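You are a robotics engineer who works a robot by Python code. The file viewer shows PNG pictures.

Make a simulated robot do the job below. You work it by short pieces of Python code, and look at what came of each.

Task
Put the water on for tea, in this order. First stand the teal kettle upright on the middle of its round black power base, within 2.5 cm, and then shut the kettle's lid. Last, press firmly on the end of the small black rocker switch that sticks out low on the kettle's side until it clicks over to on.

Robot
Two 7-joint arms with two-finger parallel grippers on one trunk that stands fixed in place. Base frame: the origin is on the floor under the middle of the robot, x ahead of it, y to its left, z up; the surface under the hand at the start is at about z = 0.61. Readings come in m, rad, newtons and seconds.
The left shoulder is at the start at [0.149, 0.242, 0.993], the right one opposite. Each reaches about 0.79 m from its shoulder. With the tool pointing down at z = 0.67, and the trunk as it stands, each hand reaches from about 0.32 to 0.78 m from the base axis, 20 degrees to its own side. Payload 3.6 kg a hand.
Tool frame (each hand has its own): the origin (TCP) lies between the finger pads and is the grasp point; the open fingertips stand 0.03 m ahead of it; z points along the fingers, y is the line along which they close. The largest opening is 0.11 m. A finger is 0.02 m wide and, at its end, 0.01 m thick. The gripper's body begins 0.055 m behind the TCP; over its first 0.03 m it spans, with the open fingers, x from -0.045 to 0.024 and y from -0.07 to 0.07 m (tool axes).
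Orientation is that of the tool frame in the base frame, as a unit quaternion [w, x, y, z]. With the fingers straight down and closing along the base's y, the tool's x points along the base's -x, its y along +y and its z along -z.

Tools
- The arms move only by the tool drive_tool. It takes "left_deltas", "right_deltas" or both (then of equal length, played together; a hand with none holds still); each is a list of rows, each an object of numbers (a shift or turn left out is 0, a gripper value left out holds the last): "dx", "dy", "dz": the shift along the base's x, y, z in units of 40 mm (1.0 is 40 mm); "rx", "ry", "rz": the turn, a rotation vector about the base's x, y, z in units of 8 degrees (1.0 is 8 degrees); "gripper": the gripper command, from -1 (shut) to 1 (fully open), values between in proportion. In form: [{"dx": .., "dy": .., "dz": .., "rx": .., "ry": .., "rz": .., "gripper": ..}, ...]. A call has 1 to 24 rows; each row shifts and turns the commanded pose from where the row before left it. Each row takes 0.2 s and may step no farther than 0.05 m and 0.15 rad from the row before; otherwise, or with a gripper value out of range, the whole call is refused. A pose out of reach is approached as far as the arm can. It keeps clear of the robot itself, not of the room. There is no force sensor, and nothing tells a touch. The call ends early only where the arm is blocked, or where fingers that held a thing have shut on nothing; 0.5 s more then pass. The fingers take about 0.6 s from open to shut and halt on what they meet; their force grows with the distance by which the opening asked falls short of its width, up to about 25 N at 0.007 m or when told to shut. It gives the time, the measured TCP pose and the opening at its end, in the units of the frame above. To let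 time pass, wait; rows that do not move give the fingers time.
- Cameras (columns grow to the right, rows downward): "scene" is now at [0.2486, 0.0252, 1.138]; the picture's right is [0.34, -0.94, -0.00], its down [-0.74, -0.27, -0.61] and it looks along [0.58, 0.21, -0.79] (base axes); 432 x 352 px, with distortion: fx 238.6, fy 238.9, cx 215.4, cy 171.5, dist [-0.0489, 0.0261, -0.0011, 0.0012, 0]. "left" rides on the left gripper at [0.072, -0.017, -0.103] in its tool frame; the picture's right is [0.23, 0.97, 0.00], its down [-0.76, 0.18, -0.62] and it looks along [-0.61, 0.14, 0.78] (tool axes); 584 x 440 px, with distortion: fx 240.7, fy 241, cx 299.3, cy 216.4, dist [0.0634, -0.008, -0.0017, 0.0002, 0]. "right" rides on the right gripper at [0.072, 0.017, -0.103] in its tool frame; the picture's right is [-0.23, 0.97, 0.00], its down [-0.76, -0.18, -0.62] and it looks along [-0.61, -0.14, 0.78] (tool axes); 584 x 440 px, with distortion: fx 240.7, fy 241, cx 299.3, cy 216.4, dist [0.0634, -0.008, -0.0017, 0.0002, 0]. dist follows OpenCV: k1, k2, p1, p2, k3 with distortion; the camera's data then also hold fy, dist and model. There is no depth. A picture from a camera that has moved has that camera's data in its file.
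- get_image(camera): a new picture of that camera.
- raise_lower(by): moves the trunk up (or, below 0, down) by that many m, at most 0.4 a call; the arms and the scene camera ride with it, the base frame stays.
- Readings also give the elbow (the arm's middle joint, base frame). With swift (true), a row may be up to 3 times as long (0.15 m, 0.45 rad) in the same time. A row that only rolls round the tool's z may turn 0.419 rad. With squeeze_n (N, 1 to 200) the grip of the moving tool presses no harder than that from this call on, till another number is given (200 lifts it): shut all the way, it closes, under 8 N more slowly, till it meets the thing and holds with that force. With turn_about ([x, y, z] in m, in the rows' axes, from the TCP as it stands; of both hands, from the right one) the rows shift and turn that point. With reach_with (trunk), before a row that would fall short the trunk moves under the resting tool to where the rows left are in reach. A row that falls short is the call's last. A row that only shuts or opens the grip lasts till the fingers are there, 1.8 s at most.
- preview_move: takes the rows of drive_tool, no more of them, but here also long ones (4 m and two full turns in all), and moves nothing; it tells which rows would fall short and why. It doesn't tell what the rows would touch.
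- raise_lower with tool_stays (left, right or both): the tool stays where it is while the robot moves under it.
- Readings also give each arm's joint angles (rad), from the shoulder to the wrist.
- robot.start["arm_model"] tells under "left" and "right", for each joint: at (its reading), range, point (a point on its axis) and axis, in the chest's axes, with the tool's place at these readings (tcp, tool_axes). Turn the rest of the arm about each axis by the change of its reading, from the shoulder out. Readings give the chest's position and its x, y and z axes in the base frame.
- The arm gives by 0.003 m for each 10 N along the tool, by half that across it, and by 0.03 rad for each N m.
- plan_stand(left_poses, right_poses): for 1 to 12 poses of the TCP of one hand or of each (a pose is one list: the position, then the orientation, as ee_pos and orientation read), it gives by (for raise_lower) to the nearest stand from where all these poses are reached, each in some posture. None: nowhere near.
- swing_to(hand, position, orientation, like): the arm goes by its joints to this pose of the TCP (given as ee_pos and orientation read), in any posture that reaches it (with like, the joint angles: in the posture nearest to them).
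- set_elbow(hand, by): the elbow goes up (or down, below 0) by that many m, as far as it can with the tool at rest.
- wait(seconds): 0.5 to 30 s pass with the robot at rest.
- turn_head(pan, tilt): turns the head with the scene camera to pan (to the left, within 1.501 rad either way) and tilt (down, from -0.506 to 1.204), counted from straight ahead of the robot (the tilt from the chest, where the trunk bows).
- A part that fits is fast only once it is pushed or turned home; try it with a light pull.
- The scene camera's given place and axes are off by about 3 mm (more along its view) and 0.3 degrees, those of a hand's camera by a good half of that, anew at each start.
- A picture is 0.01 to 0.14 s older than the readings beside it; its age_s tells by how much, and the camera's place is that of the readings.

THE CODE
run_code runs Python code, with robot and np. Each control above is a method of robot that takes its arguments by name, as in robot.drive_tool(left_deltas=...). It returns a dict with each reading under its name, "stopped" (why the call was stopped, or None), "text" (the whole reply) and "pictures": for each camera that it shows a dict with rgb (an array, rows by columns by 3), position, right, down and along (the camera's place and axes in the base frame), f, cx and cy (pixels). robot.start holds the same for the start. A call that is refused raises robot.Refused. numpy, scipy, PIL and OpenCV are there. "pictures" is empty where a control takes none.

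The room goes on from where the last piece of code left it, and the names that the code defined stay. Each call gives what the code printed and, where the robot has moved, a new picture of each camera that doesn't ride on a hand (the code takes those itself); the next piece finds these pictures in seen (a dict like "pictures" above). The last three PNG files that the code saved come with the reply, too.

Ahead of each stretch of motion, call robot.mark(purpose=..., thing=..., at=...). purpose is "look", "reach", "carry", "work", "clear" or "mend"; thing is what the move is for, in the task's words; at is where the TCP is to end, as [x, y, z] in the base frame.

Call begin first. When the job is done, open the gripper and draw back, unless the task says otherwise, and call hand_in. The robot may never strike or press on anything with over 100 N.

Request:
begin()

```text
The code runs in /workdir/runs/start0.
clock: 0.0
left_ee_pos: [0.3474, 0.2212, 1.0889]
left_orientation: [0.001, -0.001, 1.0, 0.0]
left_grip_width: 0.11
left_joint angles: [2.658, 0.911, -1.272, 2.103, -1.789, 2.662, -2.786]
left_elbow: [0.3028, 0.4683, 1.1372]
right_ee_pos: [0.5389, -0.0756, 1.0308]
right_orientation: [0.0, 0.0, 1.0, 0.001]
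right_grip_width: 0.1099
right_joint angles: [2.62, 0.342, -1.787, 1.487, -1.625, 2.04, -2.723]
right_elbow: [0.3886, -0.3194, 1.1793]
trunk travel left (down, up): [-0.113, 0.65]
chest position: [0.13, 0.0006, 0.999]
chest axes: [[0.9324, -0.0002, -0.3615], [0.0002, 1.0, -0.0001], [0.3615, 0.0, 0.9324]]
head pan, tilt: [0.342, 0.909]
at 0 s; pictures: scene
```

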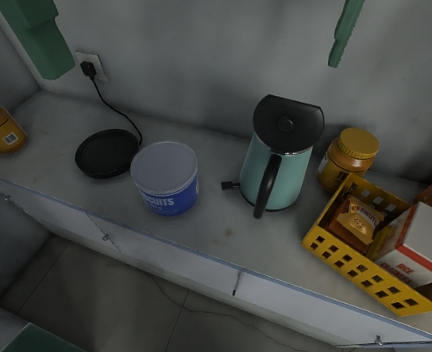

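```python
from PIL import Image
import cv2, json
print(robot.start.keys())
print(robot.start['arm_model'])
P={}
for c in ['scene','left','right']:
    r=robot.get_image(camera=c)
    p=r['pictures'][c]; P[c]=p
    print(c,{k:v for k,v in p.items() if k!='rgb'})
    im=Image.fromarray(p['rgb']); s=3 if c=='scene' else 2
    im.resize((im.width*s,im.height*s),Image.LANCZOS).save(c+'0.png')
print(r['text'])
```

```text
dict_keys(['stopped', 'text', 'clock', 'left_ee_pos', 'left_orientation', 'left_grip_width', 'left_joint angles', 'left_elbow', 'right_ee_pos', 'right_orientation', 'right_grip_width', 'right_joint angles', 'right_elbow', 'trunk travel left (down, up)', 'chest position', 'chest axes', 'head pan, tilt', 'pictures', 'arm_model'])
{'left': {'at': [2.65761, 0.91089, -1.27252, 2.10242, -1.78931, 2.66128, -2.78502], 'range': [[-1.15192, 2.96706], [-0.40143, 2.56563], [-2.56563, 2.56563], [0.03491, 2.51327], [-2.86234, 2.86234], [-2.86234, 2.86234], [-3.00197, 3.00197]], 'point': [[0.0192, 0.1736, 0.0001], [0.0192, 0.2416, 0.0001], [0.0459, 0.3156, 0.0509], [0.1107, 0.471, 0.193], [0.1131, 0.3987, 0.2571], [0.1002, 0.2214, 0.3391], [0.1201, 0.2214, 0.2878]], 'axis': [[0.0, -1.0, -0.0001], [-0.8854, -0.0001, 0.4647], [-0.2849, -0.79, -0.5429], [0.9543, -0.1801, -0.2387], [0.0662, 0.9057, -0.4188], [0.1005, 0.8112, 0.576], [-0.3619, -0.0005, 0.9322]], 'slides': [False, False, False, False, False, False, False], 'tcp': [0.1689, 0.2215, 0.162], 'tool_axes': [[-0.9322, -0.0003, -0.3619], [-0.0004, 1.0, 0.0004], [0.3619, 0.0005, -0.9322]]}, 'right': {'at': [2.61991, 0.34191, -1.78687, 1.48615, -1.62438, 2.04046, -2.72289], 'range': [[-1.15192, 2.96706], [-0.40143, 2.56563], [-2.56563, 2.56563], [0.03491, 2.51327], [-2.86234, 2.86234], [-2.86234, 2.86234], [-3.00197, 3.00197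]], 'point': [[0.0192, -0.1738, 0.0001], [0.0192, -0.2418, 0.0001], [0.0631, -0.2732, 0.0765], [0.1757, -0.3196, 0.2602], [0.2242, -0.2497, 0.3061], [0.3, -0.0756, 0.3542], [0.3199, -0.0756, 0.303]], 'axis': [[0.0, -1.0, -0.0001], [0.8673, 0.0001, -0.4978], [0.469, -0.3353, 0.8171], [-0.8114, 0.2019, 0.5485], [0.3873, 0.8886, 0.2457], [-0.1473, 0.7912, -0.5935], [0.3615, 0.0, -0.9324]], 'slides': [False, False, False, False, False, False, False], 'tcp': [0.3687, -0.0756, 0.1771], 'tool_axes': [[-0.9324, 0.0001, -0.3615], [0.0001, 1.0, 0.0001], [0.3615, 0.0, -0.9324]]}}
scene {'position': array([0.2486, 0.0252, 1.138 ]), 'right': array([ 3.357e-01, -9.420e-01, -2.000e-04]), 'down': array([-0.7439, -0.265 , -0.6135]), 'along': array([ 0.5779,  0.2061, -0.7897]), 'f': 238.6, 'cx': 215.4, 'cy': 171.5, 'fy': 238.9, 'dist': array([-0.0489,  0.0261, -0.0011,  0.0012,  0.    ]), 'model': 'radial', 'age_s': 0.016}
left {'position': array([0.2754, 0.205 , 1.1926]), 'right': array([-0.2273,  0.9738,  0.001 ]), 'down': array([0.7621, 0.1772, 0.6228]), 'along': array([ 0.6063,  0.1423, -0.7824]), 'f': 240.7, 'cx': 299.3, 'cy': 216.4, 'fy': 241.0, 'dist': array([ 0.0634, -0.008 , -0.0017,  0.0002,  0.    ]), 'model': 'radial', 'age_s': 0.033}
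right {'position': array([ 0.4666, -0.0595,  1.1335]), 'right': array([0.2292, 0.9734, 0.001 ]), 'down': array([ 0.761 , -0.1798,  0.6234]), 'along': array([ 0.607 , -0.142 , -0.7819]), 'f': 240.7, 'cx': 299.3, 'cy': 216.4, 'fy': 241.0, 'dist': array([ 0.0634, -0.008 , -0.0017,  0.0002,  0.    ]), 'model': 'radial', 'age_s': 0.026}
taken
at 0 s; pictures: scene0.png, left0.png, right0.png
```

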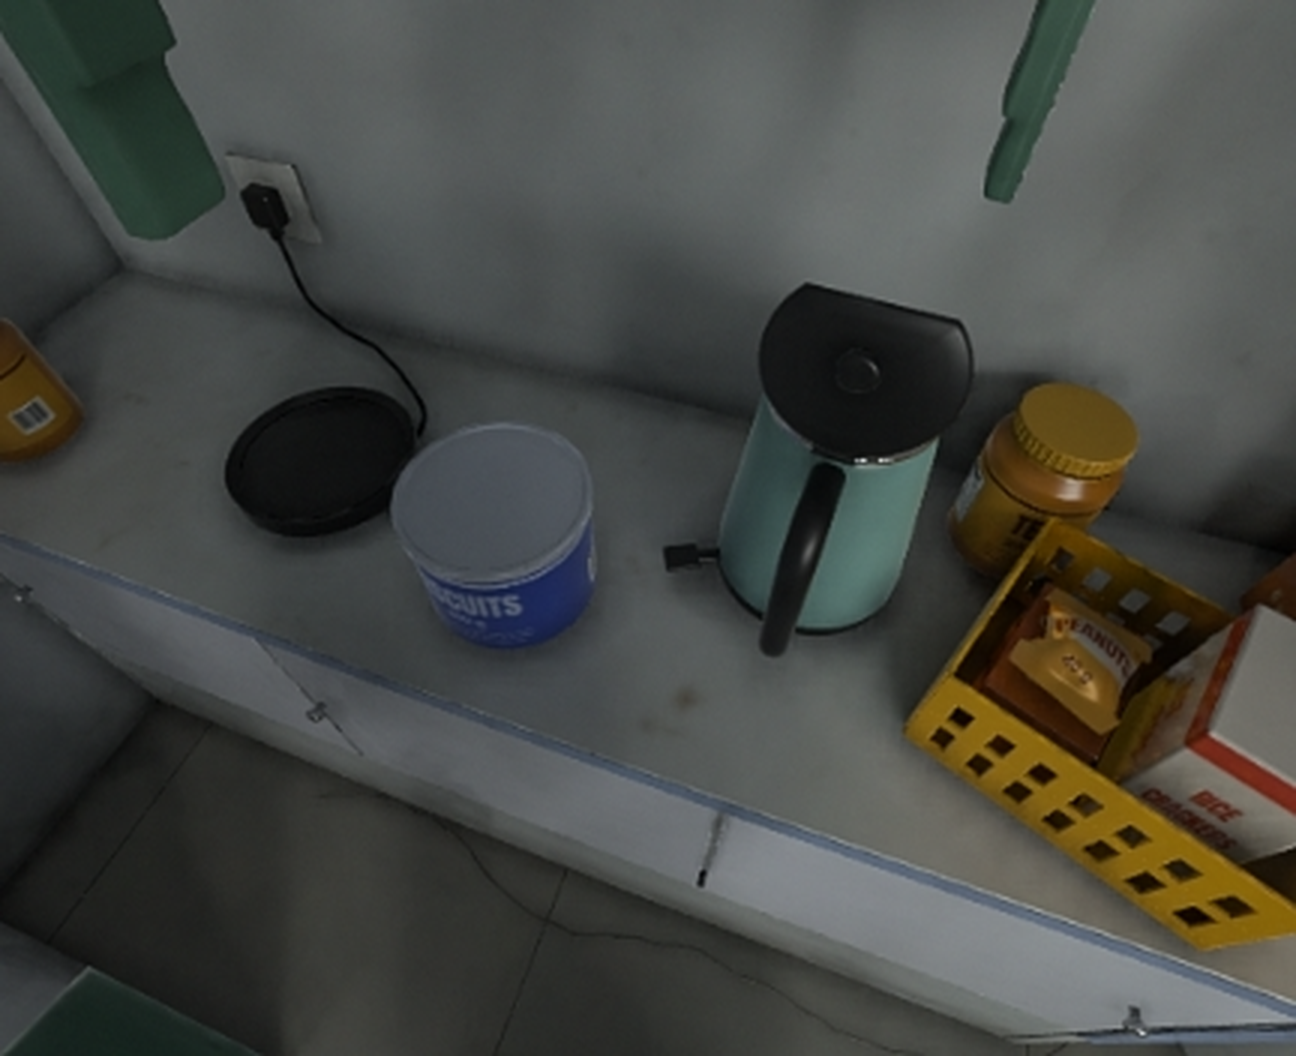

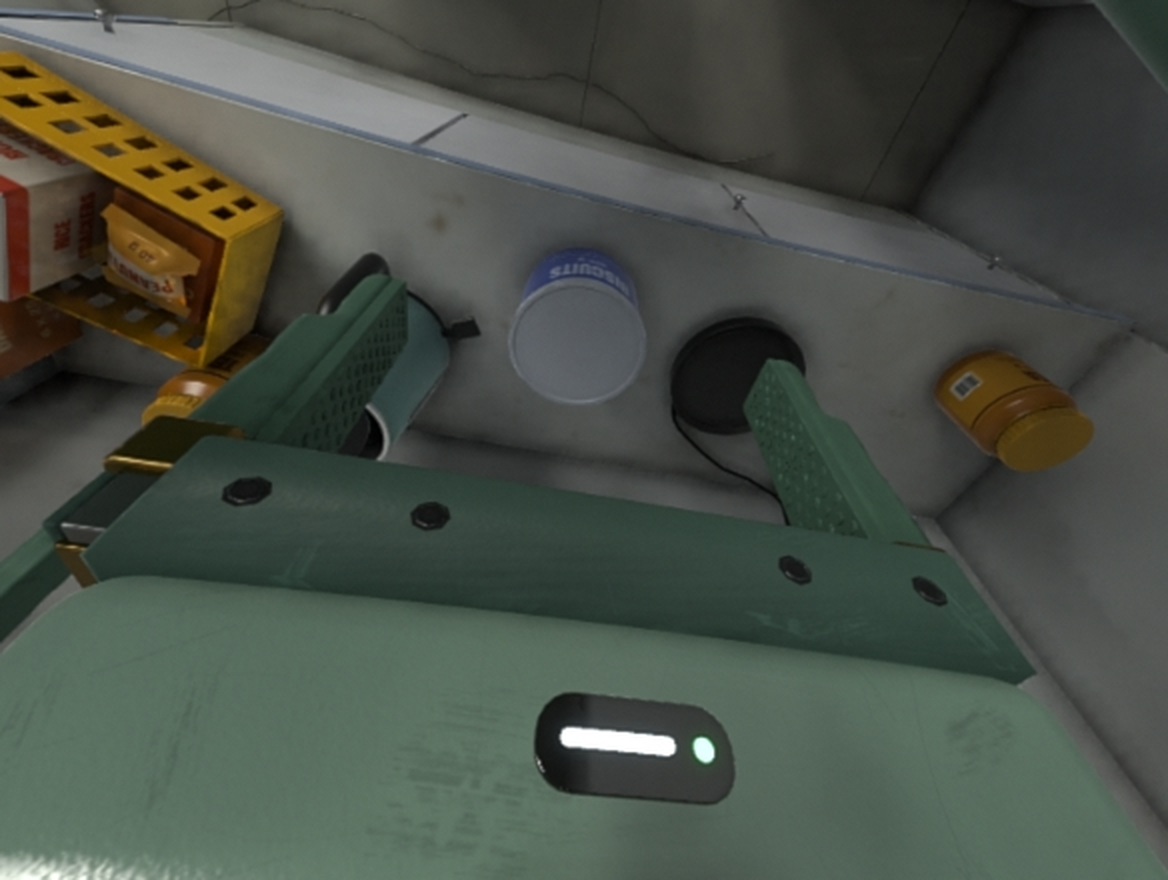

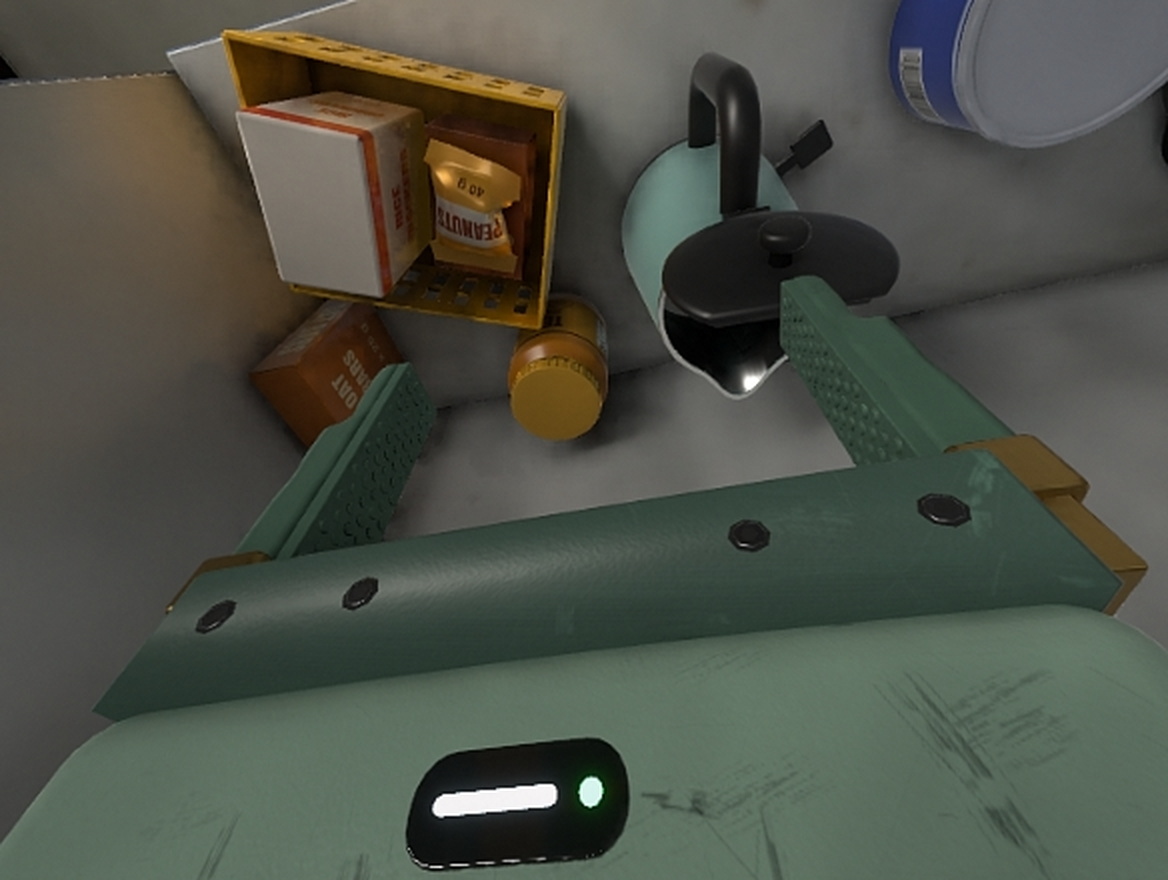

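```python
from scipy.spatial.transform import Rotation as R
from PIL import ImageDraw
def K(p): return np.array([[p['f'],0,p['cx']],[0,p['fy'],p['cy']],[0,0,1.]])
def ray(p,uv):
    x=cv2.undistortPoints(np.array([[uv]],float),K(p),np.array(p['dist'],float))[0,0]
    d=x[0]*p['right']+x[1]*p['down']+p['along']; return d/np.linalg.norm(d)
def onz(p,uv,z):
    d=ray(p,uv); return p['position']+d*(z-p['position'][2])/d[2]
def proj(p,X):
    X=np.atleast_2d(X)-p['position']; Xc=np.stack([X@p['right'],X@p['down'],X@p['along']],1)
    return cv2.projectPoints(Xc,np.zeros(3),np.zeros(3),K(p),np.array(p['dist'],float))[0][:,0]
def tri(*obs):
    A=np.zeros((3,3));b=np.zeros(3)
    for p,uv in obs:
        d=ray(p,uv);M=np.eye(3)-np.outer(d,d);A+=M;b+=M@p['position']
    X=np.linalg.solve(A,b)
    return X,[np.round(proj(p,X)[0]-uv,1) for p,uv in obs]
def grab(c,n=4):
    ps=[robot.get_image(camera=c)['pictures'][c] for _ in range(n)]
    p=dict(ps[-1]);p['rgb']=np.mean([q['rgb'] for q in ps],0).astype(np.uint8);return p
def crop(p,box,name,s=6,gamma=0.7,lines=None,pts=None,step=10):
    a=(255*(p['rgb']/255.)**gamma).astype(np.uint8)
    im=Image.fromarray(a).crop(box);im=im.resize((im.width*s,im.height*s),Image.BICUBIC)
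    d=ImageDraw.Draw(im)
    f=lambda uv:((uv[0]-box[0]+.5)*s,(uv[1]-box[1]+.5)*s)
    for u in range((box[0]//step+1)*step,box[2],step):
        x=f((u,0))[0];d.line([(x,0),(x,8)],fill='yellow');d.text((x-8,9),str(u),fill='yellow')
    for v in range((box[1]//step+1)*step,box[3],step):
        y=f((0,v))[1];d.line([(0,y),(8,y)],fill='yellow');d.text((10,y-5),str(v),fill='yellow')
    for u in range((box[0]//step+1)*step,box[2],step):
        for v in range((box[1]//step+1)*step,box[3],step):
            d.point(f((u,v)),fill='yellow')
    for L in lines or []:
        d.line([f(q) for q in proj(p,L)],fill='red')
    for X in pts if pts is not None else []:
        x,y=f(proj(p,X)[0]);d.ellipse([x-2,y-2,x+2,y+2],fill='red')
    im.save(name)
P={c:grab(c) for c in ['scene','left','right']}
crop(P['scene'],(205,85,345,235),'a.png',7)
crop(P['right'],(295,10,465,210),'b.png',6)
crop(P['left'],(140,110,420,240),'c.png',5)
```

```text
at 0 s; pictures: a.png, b.png, c.png
```

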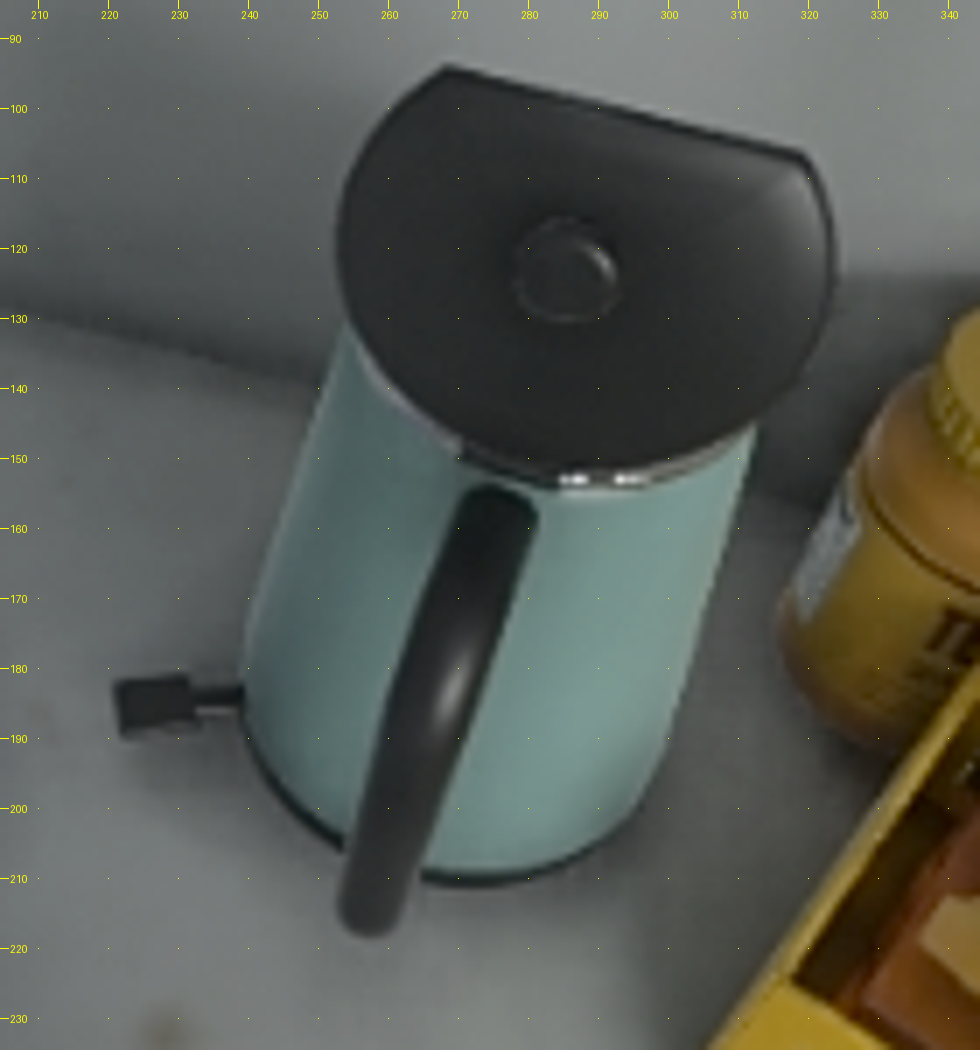

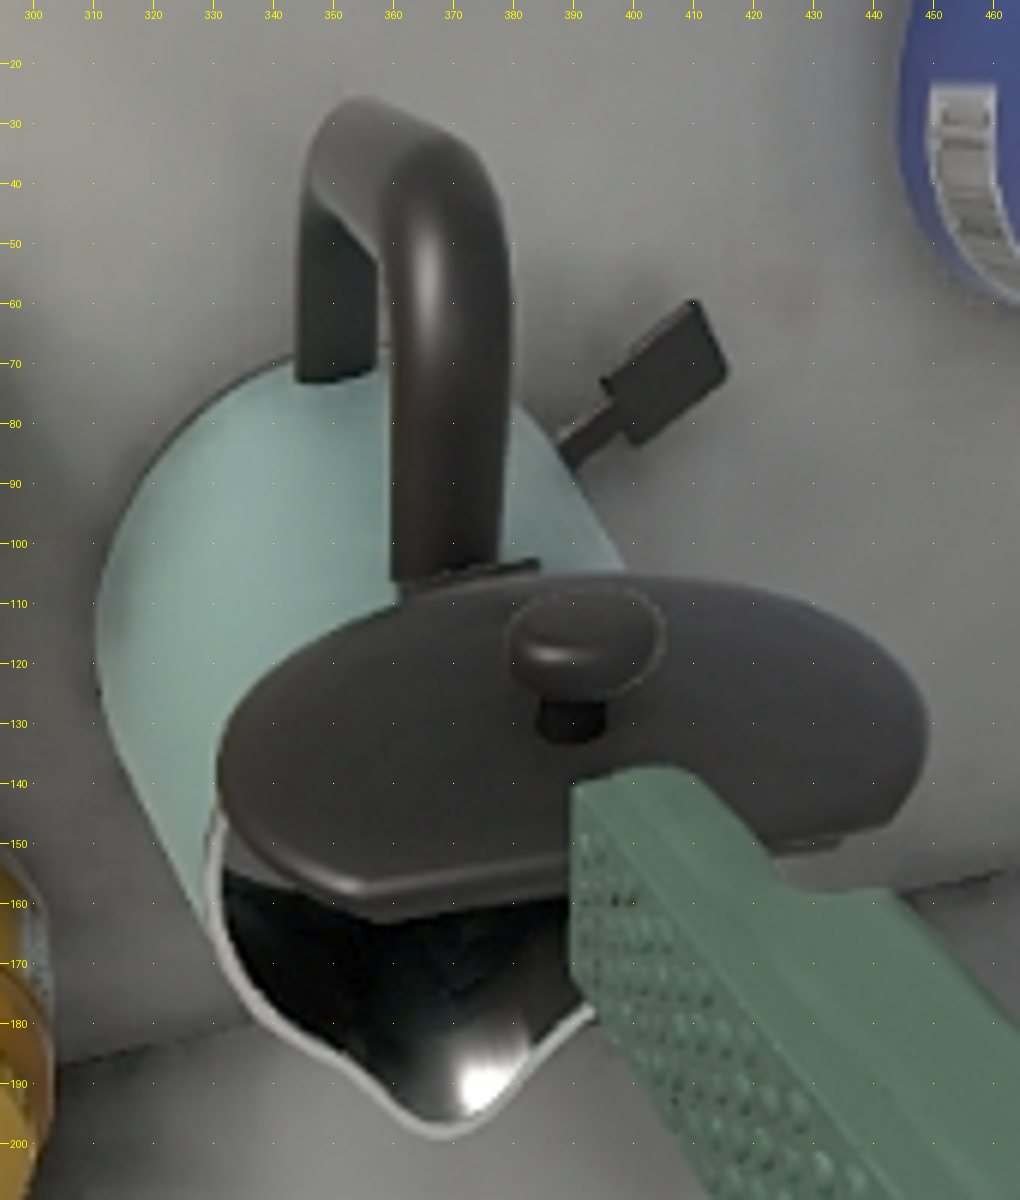

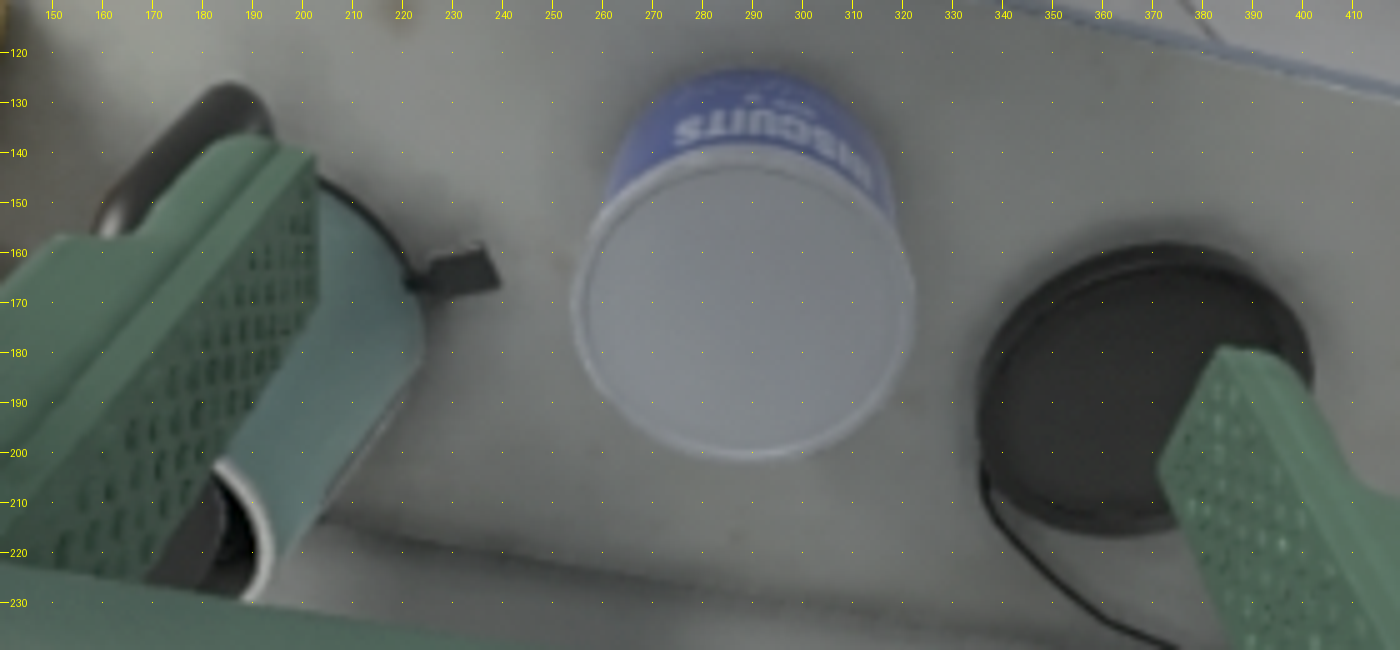

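```python
np.set_printoptions(precision=4,suppress=True)
S,L_,R_=P['scene'],P['left'],P['right']
print('stain',tri((S,(228.3,232.7)),(L_,(219.5,112))))
print('sw corner near',tri((S,(222,189.5)),(L_,(236,159.5)),(R_,(410.5,59.5))))
print('sw corner far',tri((S,(220.7,182)),(L_,(239.5,167)),(R_,(416,71.5))))
print('knob',tri((S,(285.3,123)),(R_,(392,115))))
print('lid R corner',tri((S,(319.5,106.5)),(R_,(354,159))))
print('lid L corner',tri((S,(268,94)),(R_,(442,147))))
print('hinge L',tri((S,(270.5,149.5)),(R_,(384,103))))
print('handle top root',tri((S,(276,157)),(R_,(368.5,105))))
for n,uv in dict(wallA=(130,111.5),wallB=(240,137),corner=(41,89),edgeA=(0,178),edgeB=(240,267),edgeC=(430,333)).items(): print(n,onz(S,uv,0.61))
crop(S,(60,110,210,225),'a.png',8)
crop(S,(0,30,150,180),'b.png',6)
```

```text
stain (array([0.4655, 0.0715, 0.632 ]), [array([ 0.2, -0.3]), array([ 0.1, -0.3])])
sw corner near (array([0.565 , 0.1152, 0.6394]), [array([2. , 0.7]), array([ 0.6, -0.2]), array([ 2.7, -0.4])])
sw corner far (array([0.5845, 0.1253, 0.6399]), [array([2., 1.]), array([0.7, 0.4]), array([ 2.6, -0.7])])
knob (array([0.5587, 0.0154, 0.8868]), [array([1.8, 1.7]), array([4.1, 0.8])])
lid R corner (array([ 0.5821, -0.0273,  0.9132]), [array([2.1, 1.6]), array([4.1, 0.9])])
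lid L corner (array([0.5923, 0.0547, 0.909 ]), [array([1.3, 1.7]), array([4. , 1.1])])
hinge L (array([0.5697, 0.0275, 0.8105]), [array([1.5, 1.3]), array([3.1, 0.6])])
handle top root (array([0.5737, 0.0134, 0.7903]), [array([1.6, 1.3]), array([3.1, 0.5])])
wallA [0.7854 0.536  0.61  ]
wallB [0.7909 0.1361 0.61  ]
corner [0.7909 0.9503 0.61  ]
edgeA [0.409  0.7262 0.61  ]
edgeB [0.4078 0.026  0.61  ]
edgeC [ 0.4103 -0.3397  0.61  ]
at 0 s; pictures: a.png, b.png
```

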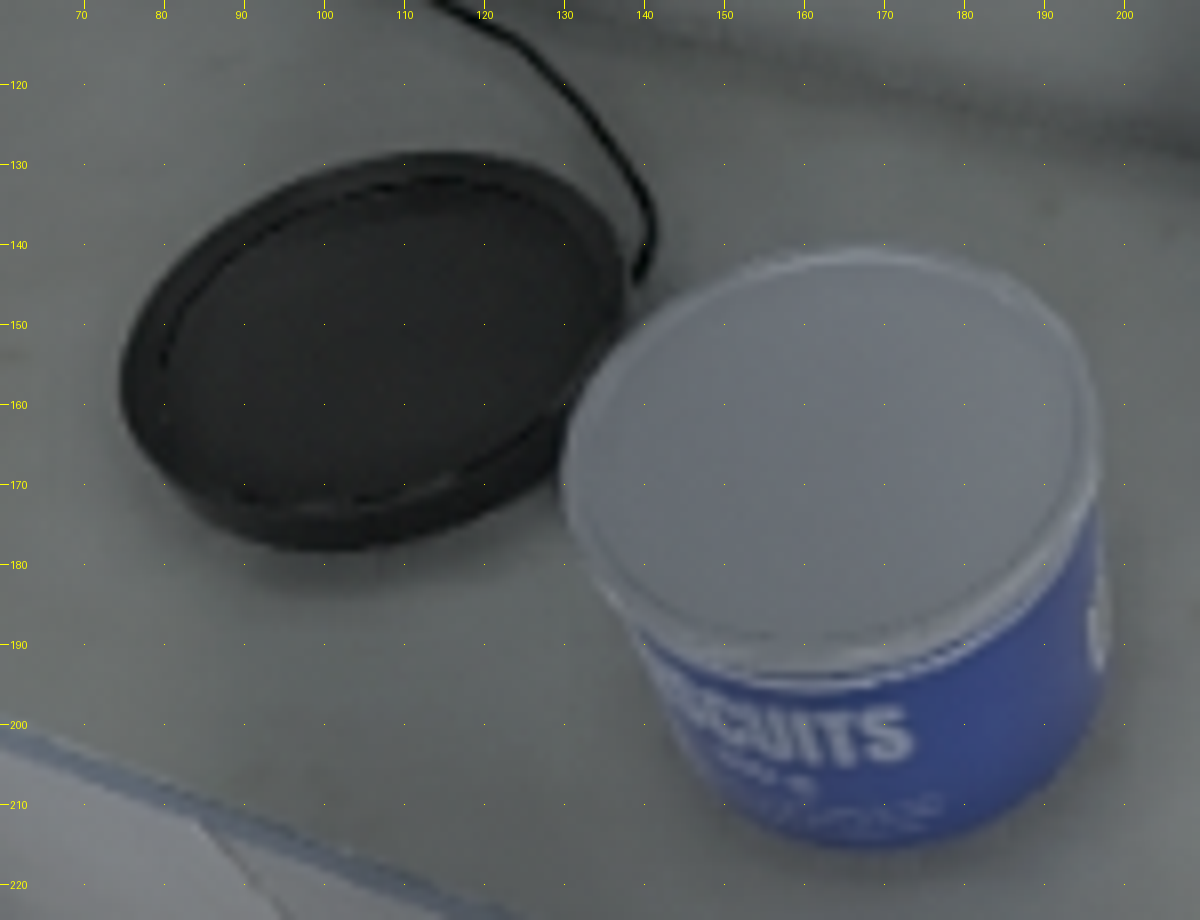

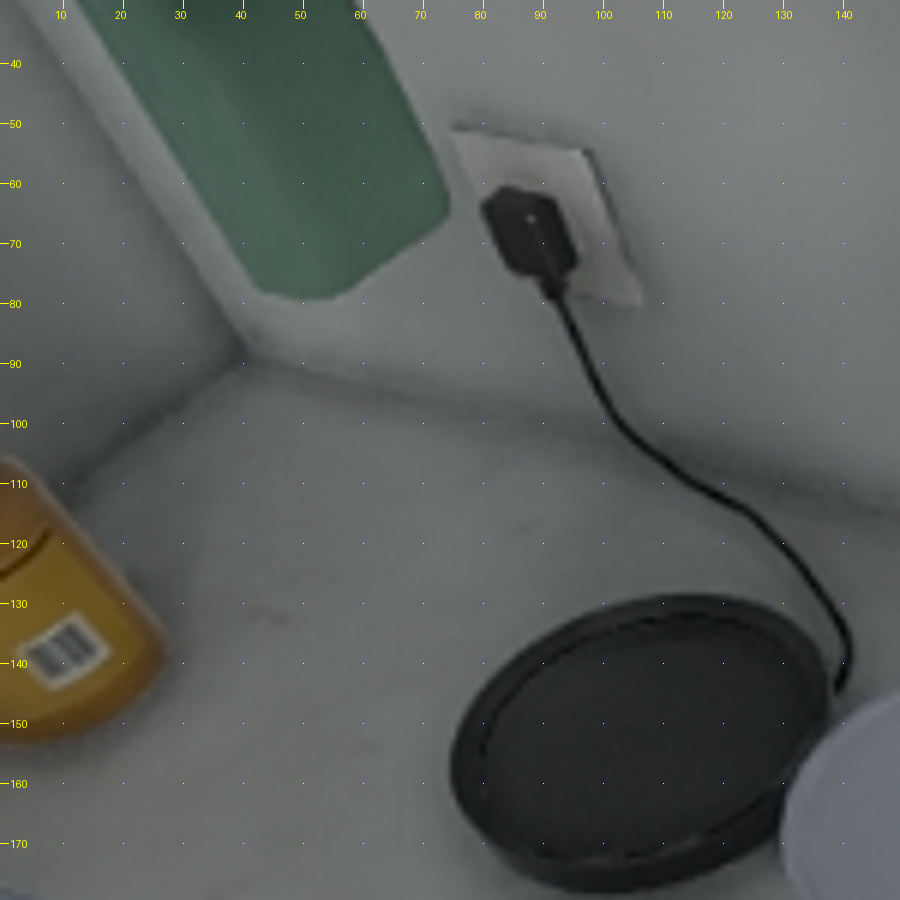

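```python
crop(S,(295,120,432,325),'a.png',6)
crop(R_,(100,5,310,225),'b.png',5)
crop(L_,(0,10,150,220),'c.png',6)
```

```text
at 0 s; pictures: a.png, b.png, c.png
```

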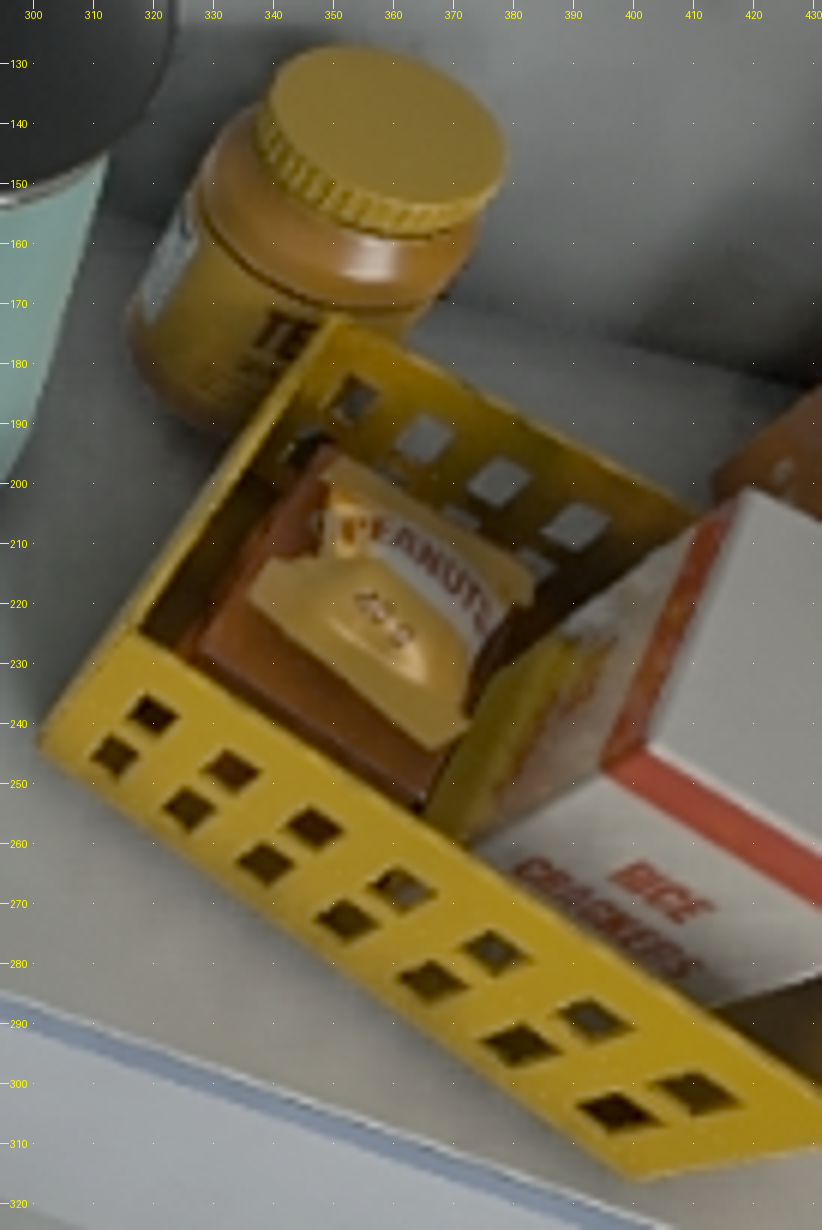

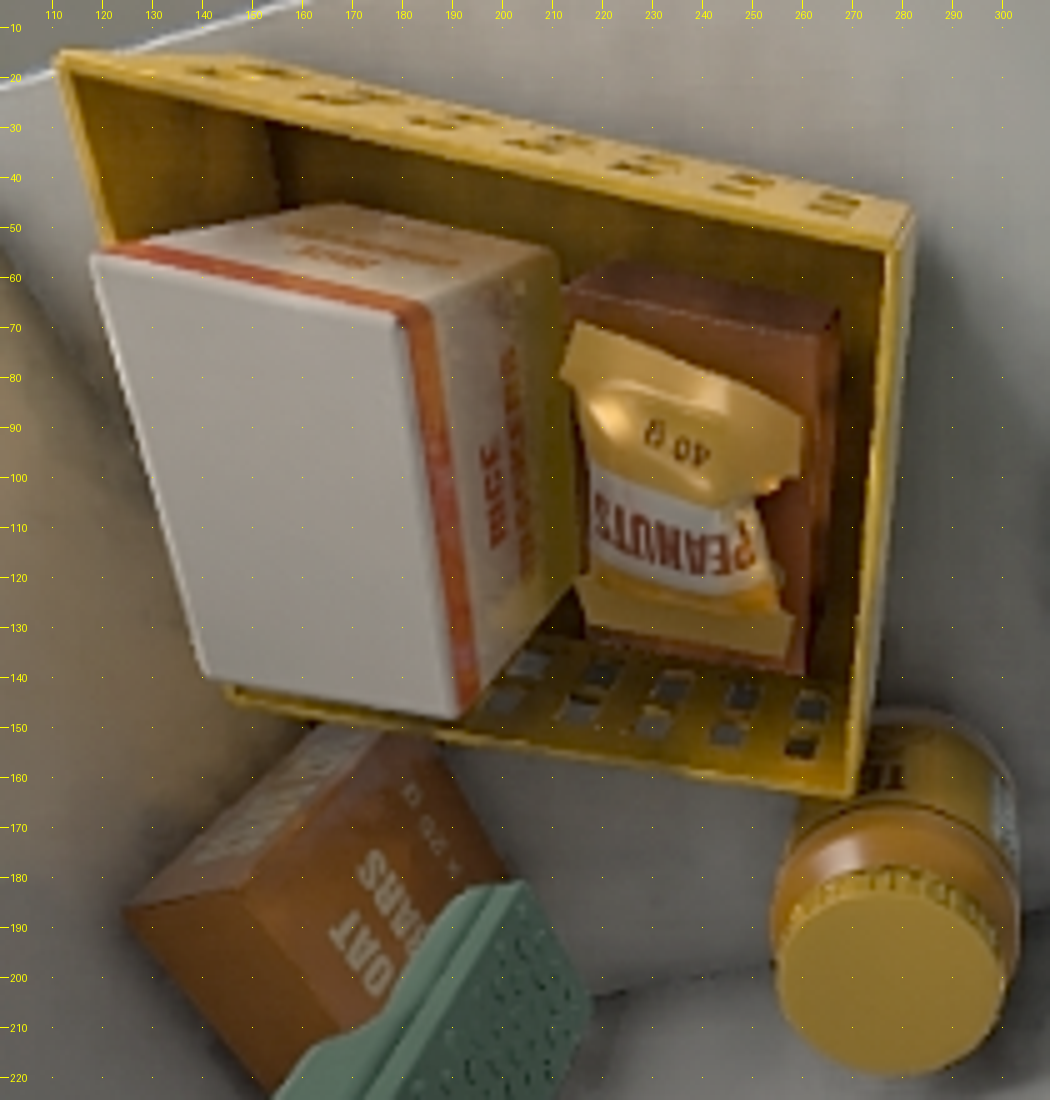

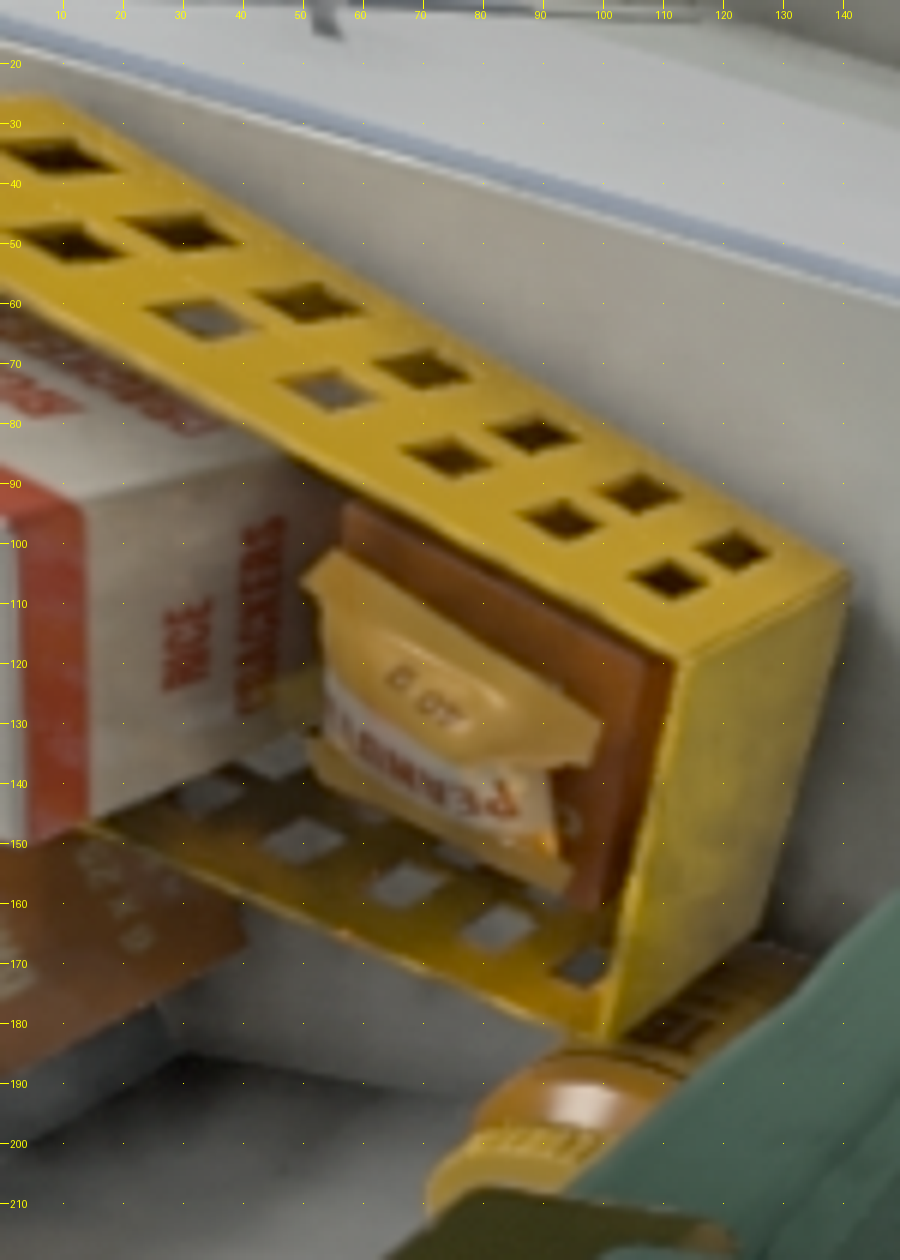

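```python
from scipy.optimize import least_squares
F={
'bk_in':dict(scene=(317.3,224.5),right=(276.3,55.3),left=(111.5,119.5)),
'bk_far':dict(scene=(350,171.5),right=(270.5,164),left=(100.5,183.3)),
'bk_bot':dict(scene=(300.7,243.3),right=(282.3,45.5),left=(141.5,104.3)),
'bk_bot2':dict(scene=(400,316.3),left=(7.5,24.7)),
'h1':dict(scene=(320,238.5),left=(110.8,106)),
'h2':dict(scene=(313.5,245.5),left=(121.7,101.3)),
'h3':dict(scene=(397.7,304.7),left=(9.5,35.7)),
'h4':dict(scene=(365.2,192.6),left=(82.7,164.2),right=(245,151.3)),
'h5':dict(scene=(377.5,199.7),left=(67,157),right=(230.2,149)),
'zero':dict(scene=(357.3,221.7),left=(71.5,127),right=(236,94.5)),
'pn':dict(scene=(366.3,244.5),left=(55,100.7),right=(214.7,69)),
'box1':dict(scene=(402,244),right=(178.3,68.3)),
'box2':dict(scene=(419,200.7),right=(190.7,148.3)),
'jar':dict(scene=(359,140.3),right=(277.5,201)),
'stain':dict(scene=(228.3,232.7),left=(219.5,112)),
'sw1':dict(scene=(222,189.5),left=(236,159.5),right=(410.5,59.5)),
'sw2':dict(scene=(220.7,182),left=(239.5,167),right=(416,71.5)),
'knob':dict(scene=(285.3,123),right=(392,116.5)),
'lidR':dict(scene=(319.5,106.5),right=(354,159)),
'lidL':dict(scene=(268,94),right=(442.5,147)),
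'hingeL':dict(scene=(270.5,149.5),right=(384,103)),
'tin':dict(scene=(163.5,165.5),left=(288.3,171.5)),
'k1':dict(scene=(105.5,237.3),left=(369.5,101)),
'k2':dict(scene=(7.3,197.7),left=(497,131.3)),
}
def adj(p,v):
    q=dict(p);Rm=R.from_rotvec(v[3:]).as_matrix()
    q['position']=p['position']+v[:3]
    for k in['right','down','along']:q[k]=Rm@p[k]
    return q
cams=['scene','left','right'];names=list(F)
X0=np.array([tri(*[(P[c],uv) for c,uv in F[n].items()])[0] for n in names])
sig=np.array([[.003]*3+[.0052]*3,[.0017]*3+[.003]*3,[.0017]*3+[.003]*3])
def res(x):
    v=x[:18].reshape(3,6);X=x[18:].reshape(-1,3);Q={c:adj(P[c],v[i]) for i,c in enumerate(cams)}
    r=[(v/sig).ravel()]
    for n,Xi in zip(names,X):
        for c,uv in F[n].items(): r.append((proj(Q[c],Xi)[0]-uv)/0.5)
    return np.concatenate(r)
sol=least_squares(res,np.r_[np.zeros(18),X0.ravel()],loss='soft_l1',x_scale=0.003)
V=sol.x[:18].reshape(3,6);print(V)
Q={c:adj(P[c],V[i]) for i,c in enumerate(cams)}
for n in names: print(n,*tri(*[(Q[c],uv) for c,uv in F[n].items()]))
```

```text
[[-0.0001 -0.0051 -0.0006 -0.0028  0.0016 -0.0021]
 [-0.0001  0.0001  0.0006 -0.0008 -0.0002 -0.0016]
 [ 0.0001  0.0009 -0.0003  0.0013 -0.0005  0.0017]]
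bk_in [ 0.4985 -0.0986  0.7197] [array([ 0.2, -0.3]), array([-0.2, -0.2]), array([ 0.3, -0.1])]
bk_far [ 0.6545 -0.1573  0.7178] [array([-0.3,  0.3]), array([-0.2, -0.3]), array([-0.1,  0.6])]
bk_bot [ 0.4959 -0.0941  0.6221] [array([-0.4,  0.4]), array([-0.1,  0.1]), array([-0.3,  0.4])]
bk_bot2 [ 0.4163 -0.2937  0.6183] [array([ 0. , -0.1]), array([ 0. , -0.1])]
h1 [ 0.4882 -0.1155  0.6865] [array([-0.1,  0.1]), array([-0.1,  0.2])]
h2 [ 0.4875 -0.1148  0.6509] [array([ 0.1, -0.1]), array([ 0.1, -0.1])]
h3 [ 0.4267 -0.2766  0.6434] [array([-0.1,  0.1]), array([-0. ,  0.2])]
h4 [ 0.6334 -0.2042  0.6865] [array([-0.2,  0.1]), array([-0.4, -0.1]), array([0.2, 0.2])]
h5 [ 0.6229 -0.2302  0.6861] [array([-0.2,  0.1]), array([-0.4, -0.1]), array([0.2, 0.2])]
zero [ 0.5326 -0.1739  0.7163] [array([ 0.4, -0.3]), array([ 0.3, -0.4]), array([0.2, 0. ])]
pn [ 0.4958 -0.1949  0.7041] [array([ 0.1, -0. ]), array([0.2, 0.1]), array([-0. , -0.1])]
box1 [ 0.4817 -0.2208  0.7639] [array([0.1, 0. ]), array([ 0.1, -0. ])]
box2 [ 0.5804 -0.2593  0.7657] [array([0.1, 0. ]), array([ 0.1, -0. ])]
jar [ 0.7056 -0.155   0.7684] [array([-0.1, -0. ]), array([-0.1, -0. ])]
stain [0.4721 0.066  0.6132] [array([ 0.1, -0.2]), array([ 0.1, -0.3])]
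sw1 [0.5648 0.1129 0.6393] [array([ 0.2, -0.3]), array([ 0.1, -0.5]), array([0.2, 0.2])]
sw2 [0.5842 0.1229 0.6399] [array([ 0.2, -0. ]), array([0.2, 0.1]), array([ 0.1, -0.2])]
knob [0.5577 0.0124 0.8885] [array([-0., -0.]), array([-0., -0.])]
lidR [ 0.5791 -0.0298  0.9156] [array([0.1, 0.1]), array([0.3, 0.1])]
lidL [0.588  0.0507 0.913 ] [array([-0.1, -0.1]), array([-0.2, -0. ])]
hingeL [0.567  0.0242 0.814 ] [array([-0.1, -0.1]), array([-0.1, -0. ])]
tin [0.5213 0.2375 0.7307] [array([-0.3,  0.4]), array([-0.2,  0.5])]
k1 [0.4098 0.4508 0.4085] [array([ 0.1, -0.1]), array([ 0.1, -0.2])]
k2 [0.4093 0.8646 0.4213] [array([-0.,  0.]), array([-0.,  0.])]
at 0 s; pictures: none, as the robot has not moved
```

```python
S,L_,R_=Q['scene'],Q['left'],Q['right']
th=np.linspace(0,2*np.pi,721)
def circ(x,y,z,r,t=th): return np.stack([x+r*np.cos(t),y+r*np.sin(t),z+0*t],1)
def fitc(obs,x0,zfix=None):
    def f(x):
        z=x[2] if zfix is None else zfix
        out=[]
        for p,pts in obs:
            for uv in pts:
                X=onz(p,uv,z);out.append(np.hypot(X[0]-x[0],X[1]-x[1])-x[3])
        return np.r_[out, 0 if zfix is None else x[2]-zfix]
    s=least_squares(f,x0);return s.x,np.round(s.fun*1000,1)
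def px(box,s,pts): return [(box[0]+u/s-.5,box[1]+v/s-.5) for u,v in pts]
bS=px((60,110),8,[(121,380),(150,300),(230,220),(330,170),(440,151),(540,172),(600,220),(625,285),(445,480),(330,509),(400,495)])
bL=px((140,110),5,[(978,420),(1000,490),(1050,524),(1110,537),(1160,532),(1313,385),(1160,262),(1070,298)])
print('base top',fitc([(S,bS),(L_,bL)],[.57,.48,.63,.08]))
bS2=px((60,110),8,[(230,535),(330,552),(430,537),(520,495)])
bL2=px((140,110),5,[(1160,242),(1100,252),(1040,288),(1220,252)])
print('base bot',fitc([(S,bS2),(L_,bL2)],[.57,.48,.61,.08],0.612))
kS=px((205,85),7,[(243,725),(270,785),(330,847),(430,884),(480,888),(540,878),(600,848)])
kL=px((140,110),5,[(322,174),(370,207),(403,255)])
kR=px((295,10),6,[(290,353),(215,392),(160,450),(120,520)])
print('kettle bot',fitc([(S,kS),(L_,kL),(R_,kR)],[.63,0,.61,.07],0.612))
tS=px((205,85),7,[(352,335),(400,405),(450,445),(575,480),(630,480),(700,455),(745,427)])
tR=px((295,10),6,[(218,830),(213,890),(232,965),(275,1022),(310,1045),(590,1012)])
tL=px((140,110),5,[(220,463),(255,505),(266,555),(250,595)])
print('kettle top',fitc([(S,tS),(L_,tL),(R_,tR)],[.63,0,.81,.06]))
nS=px((60,110),8,[(560,470),(600,365),(720,280),(870,246),(1000,280),(1080,360),(1098,440),(800,672),(950,632),(650,620)])
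nL=px((140,110),5,[(572,310),(610,410),(750,463),(870,415),(916,310),(745,158)])
print('tin',fitc([(S,nS),(L_,nL)],[.52,.24,.73,.07]))
print('spout',onz(R_,px((295,10),6,[(442,1138)])[0],.812))
```

```text
base top (array([0.5773, 0.4626, 0.6472, 0.0855]), array([ 0.6, -0.6, -0.8,  0.2,  1.2,  0.3,  0.2,  2.2, -0.6, -0.4, -0.9,
        0.9,  0.5, -1.5, -1.2, -1.1,  1.7,  1.8, -2.4,  0. ]))
base bot (array([0.5779, 0.4688, 0.612 , 0.0818]), array([-0.2, -2.7, -2.5, -1.5,  1.3,  2.8,  2.4,  0.5,  0. ]))
kettle bot (array([0.6305, 0.0062, 0.612 , 0.0753]), array([ 1.5, -0.2, -0.3, -1.7, -1.5, -1.1,  0.4,  0.5,  0.7, -2.2,  1.8,
        1.6,  0.5,  0.1,  0. ]))
kettle top (array([0.6268, 0.0081, 0.812 , 0.0581]), array([ 1. , -0.5,  0.6,  0.2,  0.5, -1. ,  0.5,  0.1,  0.4, -0.7, -1.1,
       -1. , -0.6, -0. ,  0.7,  0.7,  0.2,  0. ]))
tin (array([0.5255, 0.2387, 0.7314, 0.0738]), array([ 0.6,  1.5, -0.7,  0.4, -0.7, -1.1, -0.4,  2.6,  1.1, -1.5, -0.8,
        2.2, -0.2, -0.6,  0. , -2.4,  0. ]))
spout [ 0.7073 -0.0003  0.812 ]
at 0 s; pictures: none, as the robot has not moved
```

```python
KC=np.array([0.6278,0.0073])
def hpath(ro,zt,zb,rc,slope=0):
    a=np.linspace(0,np.pi/2,10)
    pts=[(r,zt) for r in np.linspace(0.058,ro-rc,8)[:-1]]+[(ro-rc+rc*np.sin(t),zt-rc+rc*np.cos(t)) for t in a]
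    pts+=[(ro,z) for z in np.linspace(zt-rc,zb+rc,14)[1:-1]]+[(ro-rc+rc*np.cos(t),zb+rc-rc*np.sin(t)) for t in a]+[(r,zb) for r in np.linspace(ro-rc,0.07,8)[1:]]
    return np.array(pts)
def hmesh(x,kc=KC,dz=0):
    yaw,ro,zt,zb,rc,w,t=x[:7]
    c=hpath(ro,zt,zb,rc);T=np.gradient(c,axis=0);T/=np.linalg.norm(T,axis=1)[:,None];N=np.stack([-T[:,1],T[:,0]],1)
    u=np.array([-np.cos(yaw),-np.sin(yaw),0]);s=np.array([-np.sin(yaw),np.cos(yaw),0]);ez=np.array([0,0,1.])
    ph=np.linspace(0,2*np.pi,16,endpoint=False)
    rz=c[:,None,:]+N[:,None,:]*(t*np.cos(ph))[None,:,None]
    return np.r_[kc,dz]+rz[...,:1]*u+rz[...,1:]*ez+(w*np.sin(ph))[None,:,None]*s
def sdist(p,M,pts):
    U=proj(p,M.reshape(-1,3)).reshape(M.shape[0],-1,2).astype(np.float32)
    H=[cv2.convexHull(np.concatenate([U[i],U[i+1]])) for i in range(len(U)-1)]
    return np.array([max(cv2.pointPolygonTest(h,(float(a),float(b)),True) for h in H) for a,b in pts])
hS=px((205,85),7,[(460,515),(425,600),(390,700),(362,800),(338,900),(366,938),(402,910),(435,800),(475,700),(510,610),(537,530)])
hR=px((295,10),6,[(297,370),(298,280),(305,180),(325,115),(360,96),(420,118),(470,150),(500,215),(513,300),(510,420),(502,530),(390,560),(390,450),(345,222),(365,240),(378,330)])
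hL=px((140,110),5,[(97,222),(115,185),(160,135),(205,92),(230,82),(260,97),(273,125)])
def f(x):
    M=hmesh(x);return np.r_[sdist(S,M,hS),sdist(R_,M,hR),sdist(L_,M,hL)]
s=least_squares(f,[-0.1,.135,.785,.66,.025,.011,.008],diff_step=None,jac=lambda x:np.stack([(f(x+e)-f(x-e))/6e-4 for e in np.eye(7)*3e-4],1),loss='soft_l1')
HX=s.x;print(HX,np.degrees(HX[0]),np.round(s.fun,1))
M=hmesh(HX);lines=[M[:,j] for j in range(0,16,4)]+[circ(*KC,.612,.074),circ(*KC,.812,.058)]
crop(S,(205,85,345,235),'a.png',6,lines=lines)
crop(R_,(295,10,465,210),'b.png',5,lines=lines)
crop(L_,(140,110,420,240),'c.png',5,lines=lines)
```

```text
[-0.0911  0.136   0.785   0.6594  0.0247  0.013   0.    ] -5.220602380344094 [-0.7  0.3  0.8  0.1  0.6  0.3  0.   0.1 -0.4 -0.5 -2.2 -0.9 -0.7  0.5
  0.1  0.1  0.2  0.5  1.   1.1  0.9  0.9  0.6  0.2  1.7  1.8  0.6  0.2
  1.   0.4  0.1  0.2  0.1  0.1]
at 0 s; pictures: a.png, b.png, c.png
```

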